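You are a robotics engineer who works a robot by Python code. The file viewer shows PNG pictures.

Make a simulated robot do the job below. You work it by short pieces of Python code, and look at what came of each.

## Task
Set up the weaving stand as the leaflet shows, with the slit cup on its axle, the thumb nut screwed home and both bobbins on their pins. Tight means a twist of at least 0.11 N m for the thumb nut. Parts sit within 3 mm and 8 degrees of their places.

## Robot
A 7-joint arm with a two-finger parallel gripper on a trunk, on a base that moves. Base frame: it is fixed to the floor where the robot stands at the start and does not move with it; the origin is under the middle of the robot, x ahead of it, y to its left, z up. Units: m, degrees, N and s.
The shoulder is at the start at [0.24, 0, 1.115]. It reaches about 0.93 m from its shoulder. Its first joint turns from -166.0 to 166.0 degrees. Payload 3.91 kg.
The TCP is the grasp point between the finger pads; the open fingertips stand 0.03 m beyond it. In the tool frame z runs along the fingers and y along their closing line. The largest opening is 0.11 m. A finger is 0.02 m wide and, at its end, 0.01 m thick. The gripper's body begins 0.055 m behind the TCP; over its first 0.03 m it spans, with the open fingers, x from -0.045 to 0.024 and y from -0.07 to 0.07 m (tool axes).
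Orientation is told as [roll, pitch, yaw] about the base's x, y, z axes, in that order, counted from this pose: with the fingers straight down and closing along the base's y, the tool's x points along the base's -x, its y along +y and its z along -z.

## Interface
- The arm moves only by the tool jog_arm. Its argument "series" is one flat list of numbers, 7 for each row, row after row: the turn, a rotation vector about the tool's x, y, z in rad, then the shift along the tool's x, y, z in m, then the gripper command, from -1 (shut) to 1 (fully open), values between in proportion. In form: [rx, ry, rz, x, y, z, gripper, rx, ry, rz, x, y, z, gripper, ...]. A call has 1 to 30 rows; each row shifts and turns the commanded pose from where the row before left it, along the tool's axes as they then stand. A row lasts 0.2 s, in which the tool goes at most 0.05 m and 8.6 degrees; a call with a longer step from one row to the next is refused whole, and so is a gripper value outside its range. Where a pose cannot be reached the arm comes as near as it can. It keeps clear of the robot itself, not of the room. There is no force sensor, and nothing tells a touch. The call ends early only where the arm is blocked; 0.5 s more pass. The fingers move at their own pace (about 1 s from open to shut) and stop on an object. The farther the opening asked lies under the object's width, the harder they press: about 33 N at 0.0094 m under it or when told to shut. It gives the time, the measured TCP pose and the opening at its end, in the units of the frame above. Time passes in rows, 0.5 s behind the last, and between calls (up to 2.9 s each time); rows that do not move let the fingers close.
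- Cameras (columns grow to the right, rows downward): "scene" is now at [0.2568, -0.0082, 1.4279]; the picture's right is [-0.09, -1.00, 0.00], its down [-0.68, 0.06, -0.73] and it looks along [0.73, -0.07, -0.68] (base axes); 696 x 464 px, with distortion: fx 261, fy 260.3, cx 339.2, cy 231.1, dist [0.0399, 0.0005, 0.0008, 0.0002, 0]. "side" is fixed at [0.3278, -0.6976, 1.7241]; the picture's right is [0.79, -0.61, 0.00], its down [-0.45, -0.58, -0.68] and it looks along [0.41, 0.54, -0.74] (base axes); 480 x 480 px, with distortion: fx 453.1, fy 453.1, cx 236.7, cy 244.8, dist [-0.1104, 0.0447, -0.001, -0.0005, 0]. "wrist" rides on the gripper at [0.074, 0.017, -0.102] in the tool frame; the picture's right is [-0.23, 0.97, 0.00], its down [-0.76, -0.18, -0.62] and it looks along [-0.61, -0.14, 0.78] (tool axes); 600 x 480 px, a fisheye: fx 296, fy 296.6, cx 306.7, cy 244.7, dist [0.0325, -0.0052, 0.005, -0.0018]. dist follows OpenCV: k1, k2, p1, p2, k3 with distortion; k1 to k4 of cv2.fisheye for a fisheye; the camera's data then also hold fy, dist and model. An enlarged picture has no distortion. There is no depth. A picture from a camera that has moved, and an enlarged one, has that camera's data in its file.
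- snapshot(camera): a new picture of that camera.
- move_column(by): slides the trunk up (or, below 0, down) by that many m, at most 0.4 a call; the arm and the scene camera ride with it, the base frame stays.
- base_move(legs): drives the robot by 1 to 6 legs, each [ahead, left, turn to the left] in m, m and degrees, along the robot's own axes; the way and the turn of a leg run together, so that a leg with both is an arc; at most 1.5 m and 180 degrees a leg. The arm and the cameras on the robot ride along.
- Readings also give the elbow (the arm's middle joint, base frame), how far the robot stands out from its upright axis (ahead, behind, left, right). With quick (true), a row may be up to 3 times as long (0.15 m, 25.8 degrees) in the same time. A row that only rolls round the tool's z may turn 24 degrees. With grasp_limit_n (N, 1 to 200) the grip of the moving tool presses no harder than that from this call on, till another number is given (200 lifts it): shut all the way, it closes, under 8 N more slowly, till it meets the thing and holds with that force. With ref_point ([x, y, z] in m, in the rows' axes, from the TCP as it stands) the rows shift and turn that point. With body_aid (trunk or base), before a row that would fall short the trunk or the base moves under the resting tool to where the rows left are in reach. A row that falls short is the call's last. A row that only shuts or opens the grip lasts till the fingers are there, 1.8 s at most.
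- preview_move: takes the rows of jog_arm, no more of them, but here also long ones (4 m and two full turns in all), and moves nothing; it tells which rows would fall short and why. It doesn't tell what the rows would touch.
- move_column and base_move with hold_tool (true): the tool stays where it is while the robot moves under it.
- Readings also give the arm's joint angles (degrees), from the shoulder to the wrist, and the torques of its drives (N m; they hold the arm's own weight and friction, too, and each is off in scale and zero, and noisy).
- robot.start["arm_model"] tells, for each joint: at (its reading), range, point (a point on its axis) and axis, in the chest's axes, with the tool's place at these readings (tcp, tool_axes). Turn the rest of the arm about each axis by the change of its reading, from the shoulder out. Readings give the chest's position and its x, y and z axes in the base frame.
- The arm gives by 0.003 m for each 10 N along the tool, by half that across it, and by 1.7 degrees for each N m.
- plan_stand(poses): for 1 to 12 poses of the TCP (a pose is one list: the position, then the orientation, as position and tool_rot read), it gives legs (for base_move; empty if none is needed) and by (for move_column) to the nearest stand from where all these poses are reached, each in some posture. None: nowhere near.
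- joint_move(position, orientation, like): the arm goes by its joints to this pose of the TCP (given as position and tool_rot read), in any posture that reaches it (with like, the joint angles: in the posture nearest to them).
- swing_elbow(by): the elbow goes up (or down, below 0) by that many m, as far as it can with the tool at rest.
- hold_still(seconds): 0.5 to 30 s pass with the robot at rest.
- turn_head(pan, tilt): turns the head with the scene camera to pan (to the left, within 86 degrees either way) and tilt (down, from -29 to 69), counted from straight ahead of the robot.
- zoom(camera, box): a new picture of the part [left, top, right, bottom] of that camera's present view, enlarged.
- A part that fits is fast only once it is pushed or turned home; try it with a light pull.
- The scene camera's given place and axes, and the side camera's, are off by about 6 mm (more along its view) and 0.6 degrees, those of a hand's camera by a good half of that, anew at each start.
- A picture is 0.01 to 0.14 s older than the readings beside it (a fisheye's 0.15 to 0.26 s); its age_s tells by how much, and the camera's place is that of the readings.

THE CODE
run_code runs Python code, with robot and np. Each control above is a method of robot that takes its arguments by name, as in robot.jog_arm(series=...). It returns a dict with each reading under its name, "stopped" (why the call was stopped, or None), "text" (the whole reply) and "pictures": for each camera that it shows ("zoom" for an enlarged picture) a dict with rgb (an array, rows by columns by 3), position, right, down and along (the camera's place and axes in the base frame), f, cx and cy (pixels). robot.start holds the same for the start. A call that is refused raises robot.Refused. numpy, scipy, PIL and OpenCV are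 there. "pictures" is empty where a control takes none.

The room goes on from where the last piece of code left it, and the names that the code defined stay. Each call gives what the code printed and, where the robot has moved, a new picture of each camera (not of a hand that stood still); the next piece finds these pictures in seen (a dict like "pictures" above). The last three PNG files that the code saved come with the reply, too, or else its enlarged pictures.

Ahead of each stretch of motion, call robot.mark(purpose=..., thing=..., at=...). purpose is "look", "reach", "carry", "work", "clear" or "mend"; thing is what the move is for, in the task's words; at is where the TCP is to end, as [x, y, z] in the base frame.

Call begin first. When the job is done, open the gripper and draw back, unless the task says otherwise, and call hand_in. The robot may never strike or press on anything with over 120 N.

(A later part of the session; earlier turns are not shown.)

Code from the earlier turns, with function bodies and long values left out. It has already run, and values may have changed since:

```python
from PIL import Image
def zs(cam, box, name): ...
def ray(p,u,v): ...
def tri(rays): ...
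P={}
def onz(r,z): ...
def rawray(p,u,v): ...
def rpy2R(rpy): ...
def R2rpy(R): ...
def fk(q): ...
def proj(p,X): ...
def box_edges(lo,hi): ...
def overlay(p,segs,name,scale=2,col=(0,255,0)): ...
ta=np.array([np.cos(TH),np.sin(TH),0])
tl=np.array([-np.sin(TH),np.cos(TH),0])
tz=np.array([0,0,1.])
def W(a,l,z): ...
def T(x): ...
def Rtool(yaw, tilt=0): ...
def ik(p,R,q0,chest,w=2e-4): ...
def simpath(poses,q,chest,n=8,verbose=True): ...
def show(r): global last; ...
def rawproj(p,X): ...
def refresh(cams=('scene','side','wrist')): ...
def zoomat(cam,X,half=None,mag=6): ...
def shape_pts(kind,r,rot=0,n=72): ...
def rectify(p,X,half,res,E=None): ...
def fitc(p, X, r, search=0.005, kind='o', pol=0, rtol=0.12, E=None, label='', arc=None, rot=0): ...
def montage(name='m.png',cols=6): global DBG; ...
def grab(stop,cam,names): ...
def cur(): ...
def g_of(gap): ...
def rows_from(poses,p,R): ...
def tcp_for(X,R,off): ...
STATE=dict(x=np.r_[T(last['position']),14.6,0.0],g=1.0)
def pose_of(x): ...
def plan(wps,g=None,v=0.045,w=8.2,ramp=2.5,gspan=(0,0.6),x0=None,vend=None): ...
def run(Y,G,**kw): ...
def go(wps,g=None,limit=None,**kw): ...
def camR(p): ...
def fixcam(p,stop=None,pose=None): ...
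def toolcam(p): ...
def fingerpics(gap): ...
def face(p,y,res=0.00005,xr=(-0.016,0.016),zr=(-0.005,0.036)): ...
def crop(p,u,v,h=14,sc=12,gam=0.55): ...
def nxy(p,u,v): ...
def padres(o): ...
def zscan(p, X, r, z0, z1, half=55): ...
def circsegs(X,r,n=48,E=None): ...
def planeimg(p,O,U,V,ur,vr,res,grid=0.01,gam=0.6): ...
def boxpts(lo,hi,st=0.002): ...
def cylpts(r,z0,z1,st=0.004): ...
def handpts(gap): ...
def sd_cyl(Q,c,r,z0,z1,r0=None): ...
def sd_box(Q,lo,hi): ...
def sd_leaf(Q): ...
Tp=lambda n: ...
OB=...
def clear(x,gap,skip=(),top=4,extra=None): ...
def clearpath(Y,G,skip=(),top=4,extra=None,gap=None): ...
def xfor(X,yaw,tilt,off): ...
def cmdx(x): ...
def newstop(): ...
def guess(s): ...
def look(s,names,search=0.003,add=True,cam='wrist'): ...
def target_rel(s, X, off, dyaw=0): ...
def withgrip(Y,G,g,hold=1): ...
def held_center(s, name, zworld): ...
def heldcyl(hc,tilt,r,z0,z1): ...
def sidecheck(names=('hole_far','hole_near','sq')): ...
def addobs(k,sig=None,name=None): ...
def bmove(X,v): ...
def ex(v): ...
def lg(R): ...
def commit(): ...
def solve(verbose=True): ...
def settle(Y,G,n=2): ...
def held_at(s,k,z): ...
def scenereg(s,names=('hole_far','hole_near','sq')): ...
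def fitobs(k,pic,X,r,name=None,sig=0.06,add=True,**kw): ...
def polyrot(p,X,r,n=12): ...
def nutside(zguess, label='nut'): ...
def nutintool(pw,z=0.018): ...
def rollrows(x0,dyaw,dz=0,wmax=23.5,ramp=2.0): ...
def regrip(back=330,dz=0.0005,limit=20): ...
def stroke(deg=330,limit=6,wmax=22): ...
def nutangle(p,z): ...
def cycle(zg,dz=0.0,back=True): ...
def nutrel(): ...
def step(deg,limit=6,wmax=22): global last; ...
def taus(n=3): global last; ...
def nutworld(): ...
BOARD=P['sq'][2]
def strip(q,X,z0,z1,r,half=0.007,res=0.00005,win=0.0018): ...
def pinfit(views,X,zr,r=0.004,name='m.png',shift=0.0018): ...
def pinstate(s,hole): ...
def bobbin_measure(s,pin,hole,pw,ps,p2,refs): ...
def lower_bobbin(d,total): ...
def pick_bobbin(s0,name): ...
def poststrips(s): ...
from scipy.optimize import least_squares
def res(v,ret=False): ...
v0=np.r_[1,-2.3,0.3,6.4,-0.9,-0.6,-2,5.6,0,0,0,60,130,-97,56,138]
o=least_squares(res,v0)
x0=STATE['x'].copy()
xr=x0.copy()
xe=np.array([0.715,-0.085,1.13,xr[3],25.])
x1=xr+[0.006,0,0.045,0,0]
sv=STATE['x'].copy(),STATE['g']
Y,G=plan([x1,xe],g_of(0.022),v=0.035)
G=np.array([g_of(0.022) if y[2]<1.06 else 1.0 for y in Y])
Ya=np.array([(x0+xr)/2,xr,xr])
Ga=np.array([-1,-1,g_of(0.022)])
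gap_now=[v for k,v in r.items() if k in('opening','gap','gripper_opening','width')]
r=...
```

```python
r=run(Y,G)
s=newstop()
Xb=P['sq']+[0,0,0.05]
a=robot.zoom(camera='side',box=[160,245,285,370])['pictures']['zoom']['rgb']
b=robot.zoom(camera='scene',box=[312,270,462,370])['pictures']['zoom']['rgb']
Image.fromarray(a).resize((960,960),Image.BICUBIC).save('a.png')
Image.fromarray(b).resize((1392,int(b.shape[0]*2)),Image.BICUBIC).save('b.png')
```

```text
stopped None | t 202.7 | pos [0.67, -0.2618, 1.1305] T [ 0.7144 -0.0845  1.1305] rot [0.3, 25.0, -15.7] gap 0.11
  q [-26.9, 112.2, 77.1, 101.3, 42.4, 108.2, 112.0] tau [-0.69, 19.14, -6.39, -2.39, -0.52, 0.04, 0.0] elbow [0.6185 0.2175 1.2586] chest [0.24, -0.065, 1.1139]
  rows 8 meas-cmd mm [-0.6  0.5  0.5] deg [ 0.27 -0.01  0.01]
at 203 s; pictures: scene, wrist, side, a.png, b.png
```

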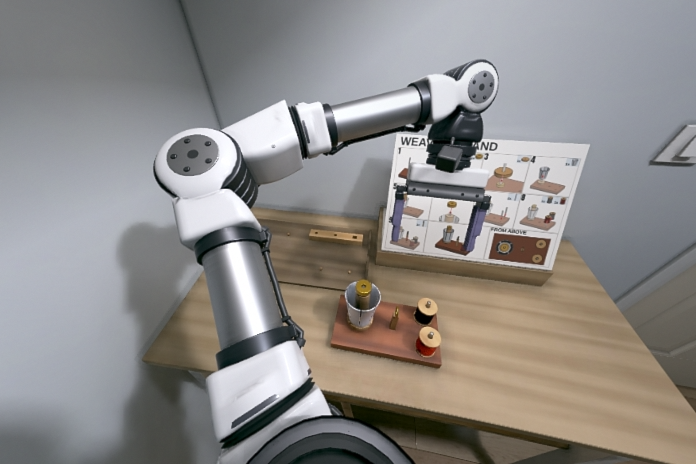

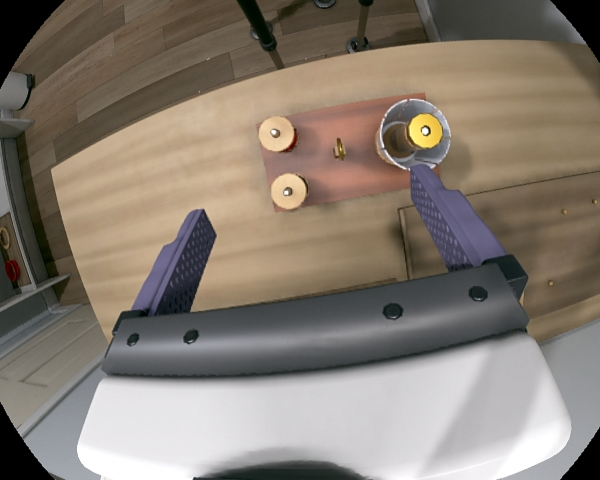

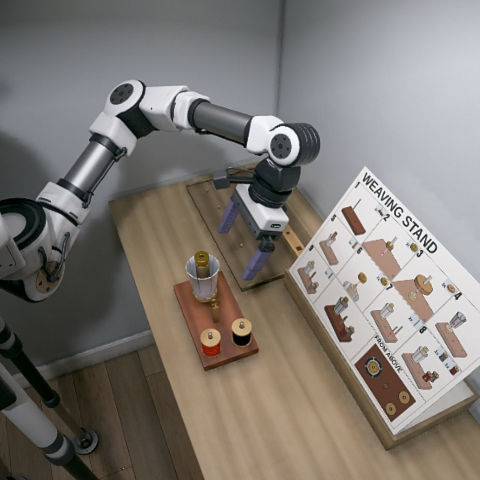

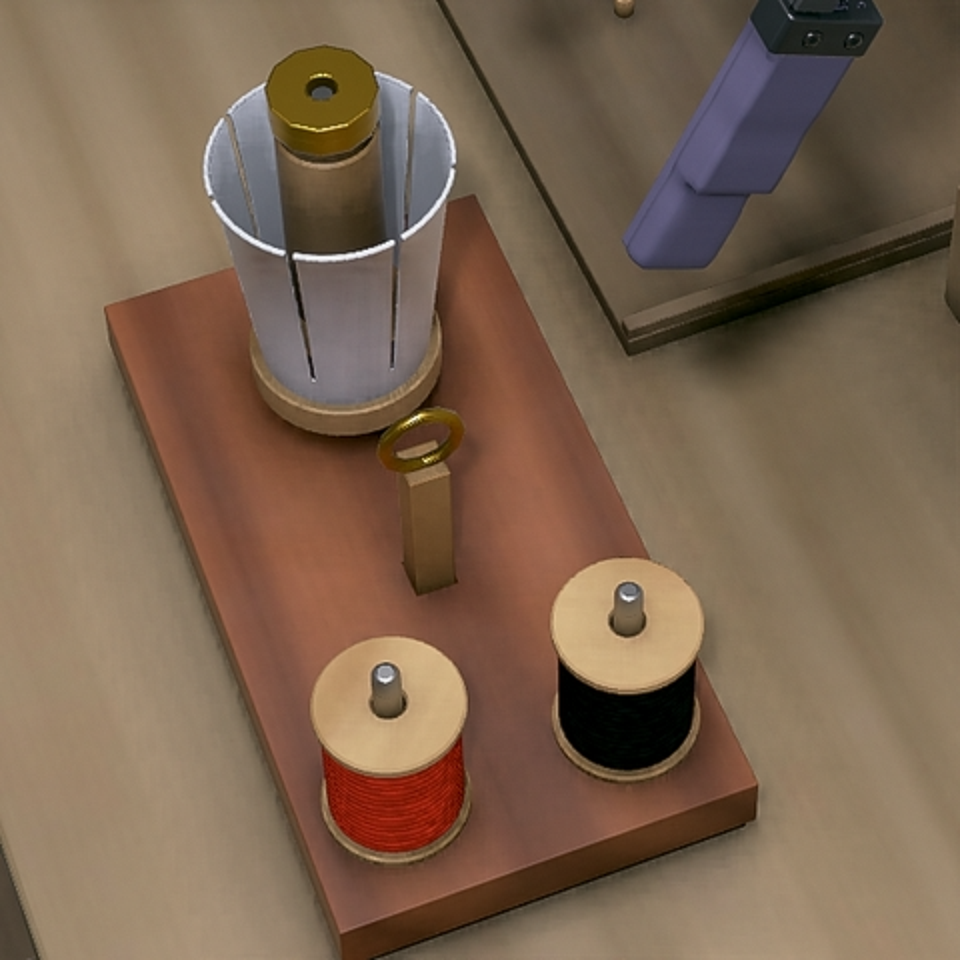

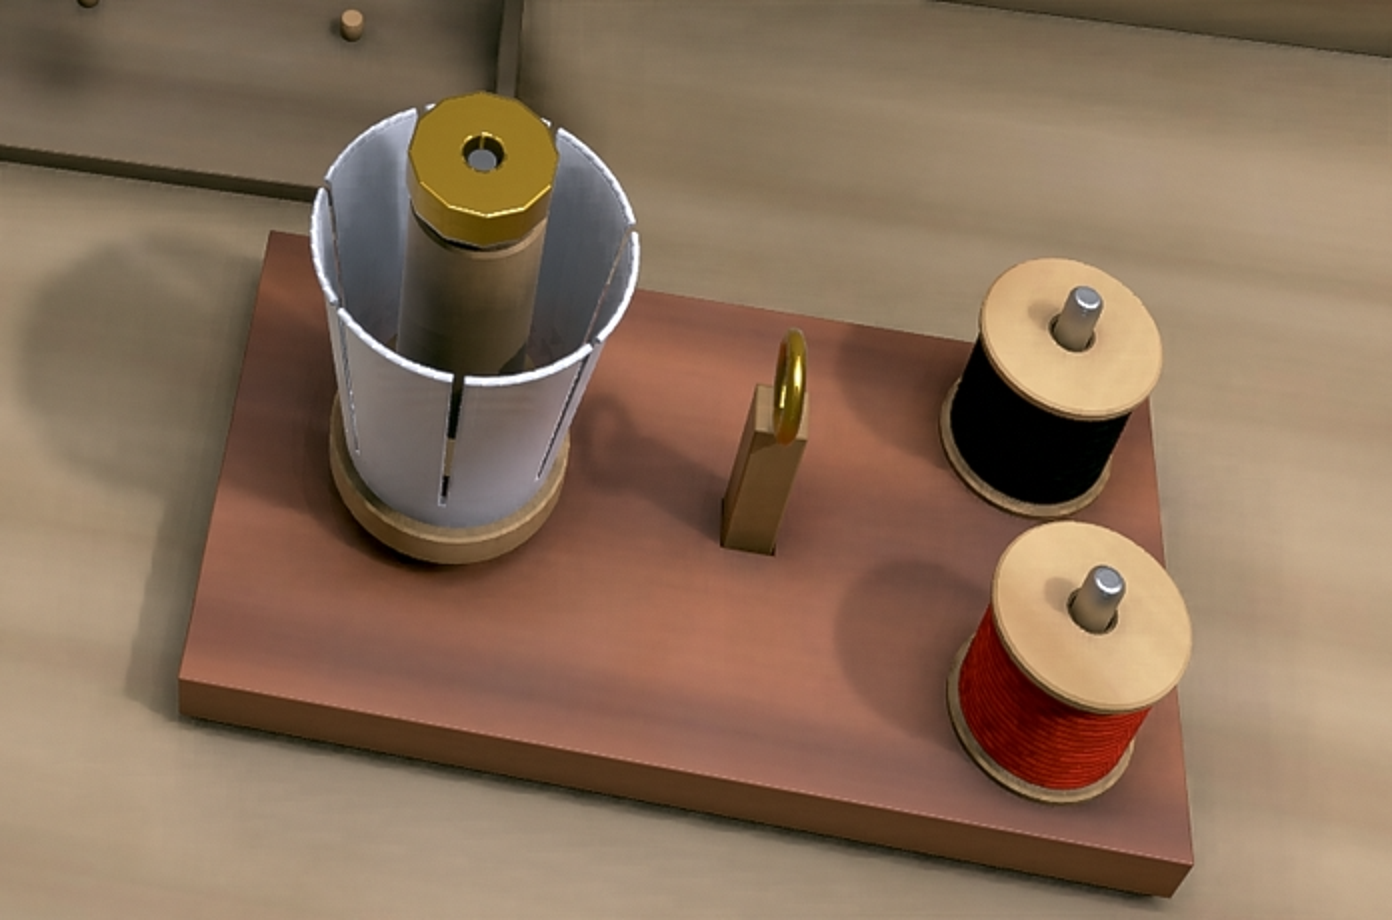

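```python
scenereg(s,('blk_on','red_on'));e=solve(False)
An=P['axle_top'].copy();An[2]=BOARD
qs=[fixcam(zoomat('side',An+[0,0,0.125])),fixcam(zoomat('scene',An+[0,0,0.125]),s)]
# nut top seen in the plane 135.7 mm over the board (leaflet): the 12-gon should be centred in both views
ims=[planeimg(q,An+[0,0,0.1357],-tl,-ta,(-0.024,0.024),(-0.024,0.024),0.0001,grid=0.005,gam=0.7) for q in qs]
Image.fromarray(np.hstack(ims)).save('a.png')
Xb=P['sq']+[0,0,0.04];ps=fixcam(zoomat('side',Xb));p2=fixcam(zoomat('scene',Xb),s)
ims=[planeimg(p2,P['sq']-ta*0.006,-tl,-tz,(-0.016,0.016),(-0.085,0.005),0.0001,grid=0.005,gam=0.7),
     planeimg(ps,P['sq']-tl*0.006,ta,-tz,(-0.02,0.02),(-0.085,0.005),0.0001,grid=0.005,gam=0.7)]
Image.fromarray(np.hstack(ims)).save('b.png')
c=robot.zoom(camera='scene',box=[225,190,405,310])['pictures']['zoom']['rgb'];Image.fromarray(c).save('c.png')
```

```text
(58, 'scene', 'blk_on') [-0.09  0.01] r 20.91 n 68
(58, 'scene', 'red_on') [-0.05  0.12] r 20.96 n 71
cost 247.3 dof 810 board [ 0.07  0.06 -0.1 ] worst [(('scene', 'blk_on'), [-0.04, -0.02]), (('scene', 'red_on'), [0.03, 0.01])]
at 203 s; pictures: a.png, b.png, c.png
```

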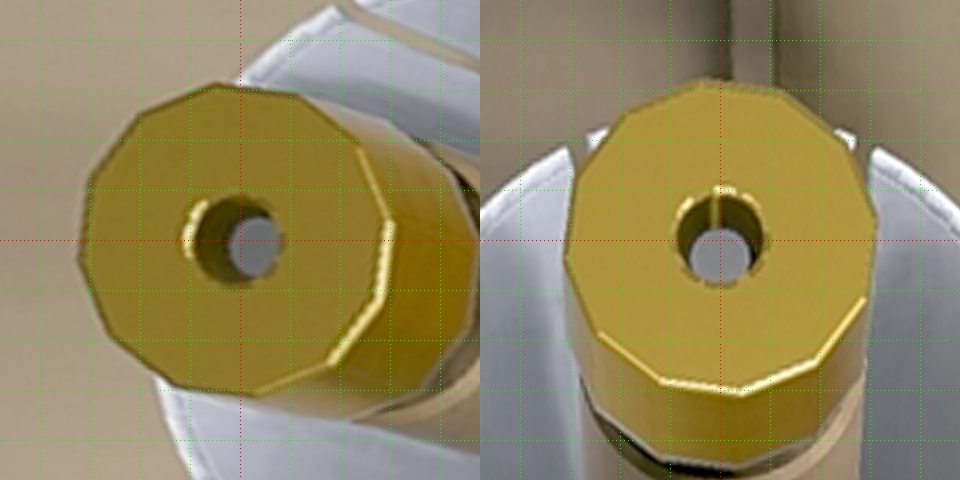

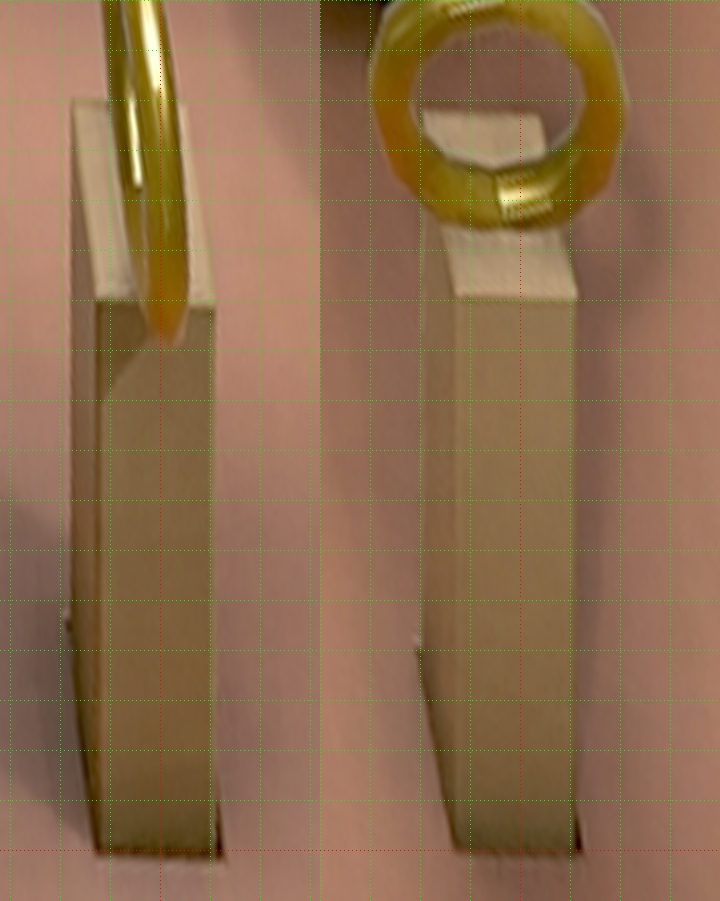

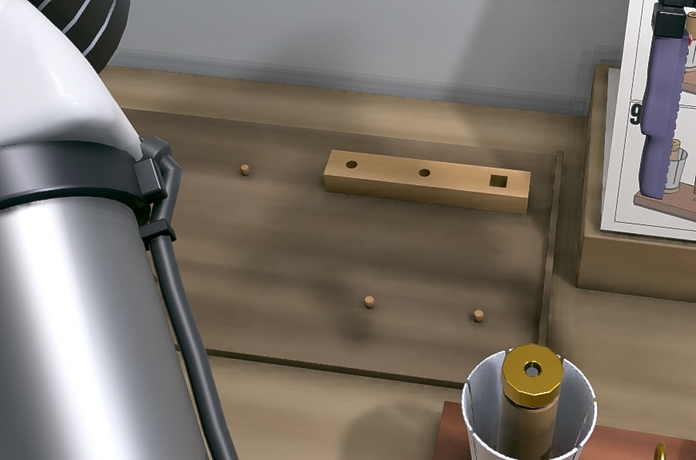

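Request:
hand_in()

```text
Handed in.
```

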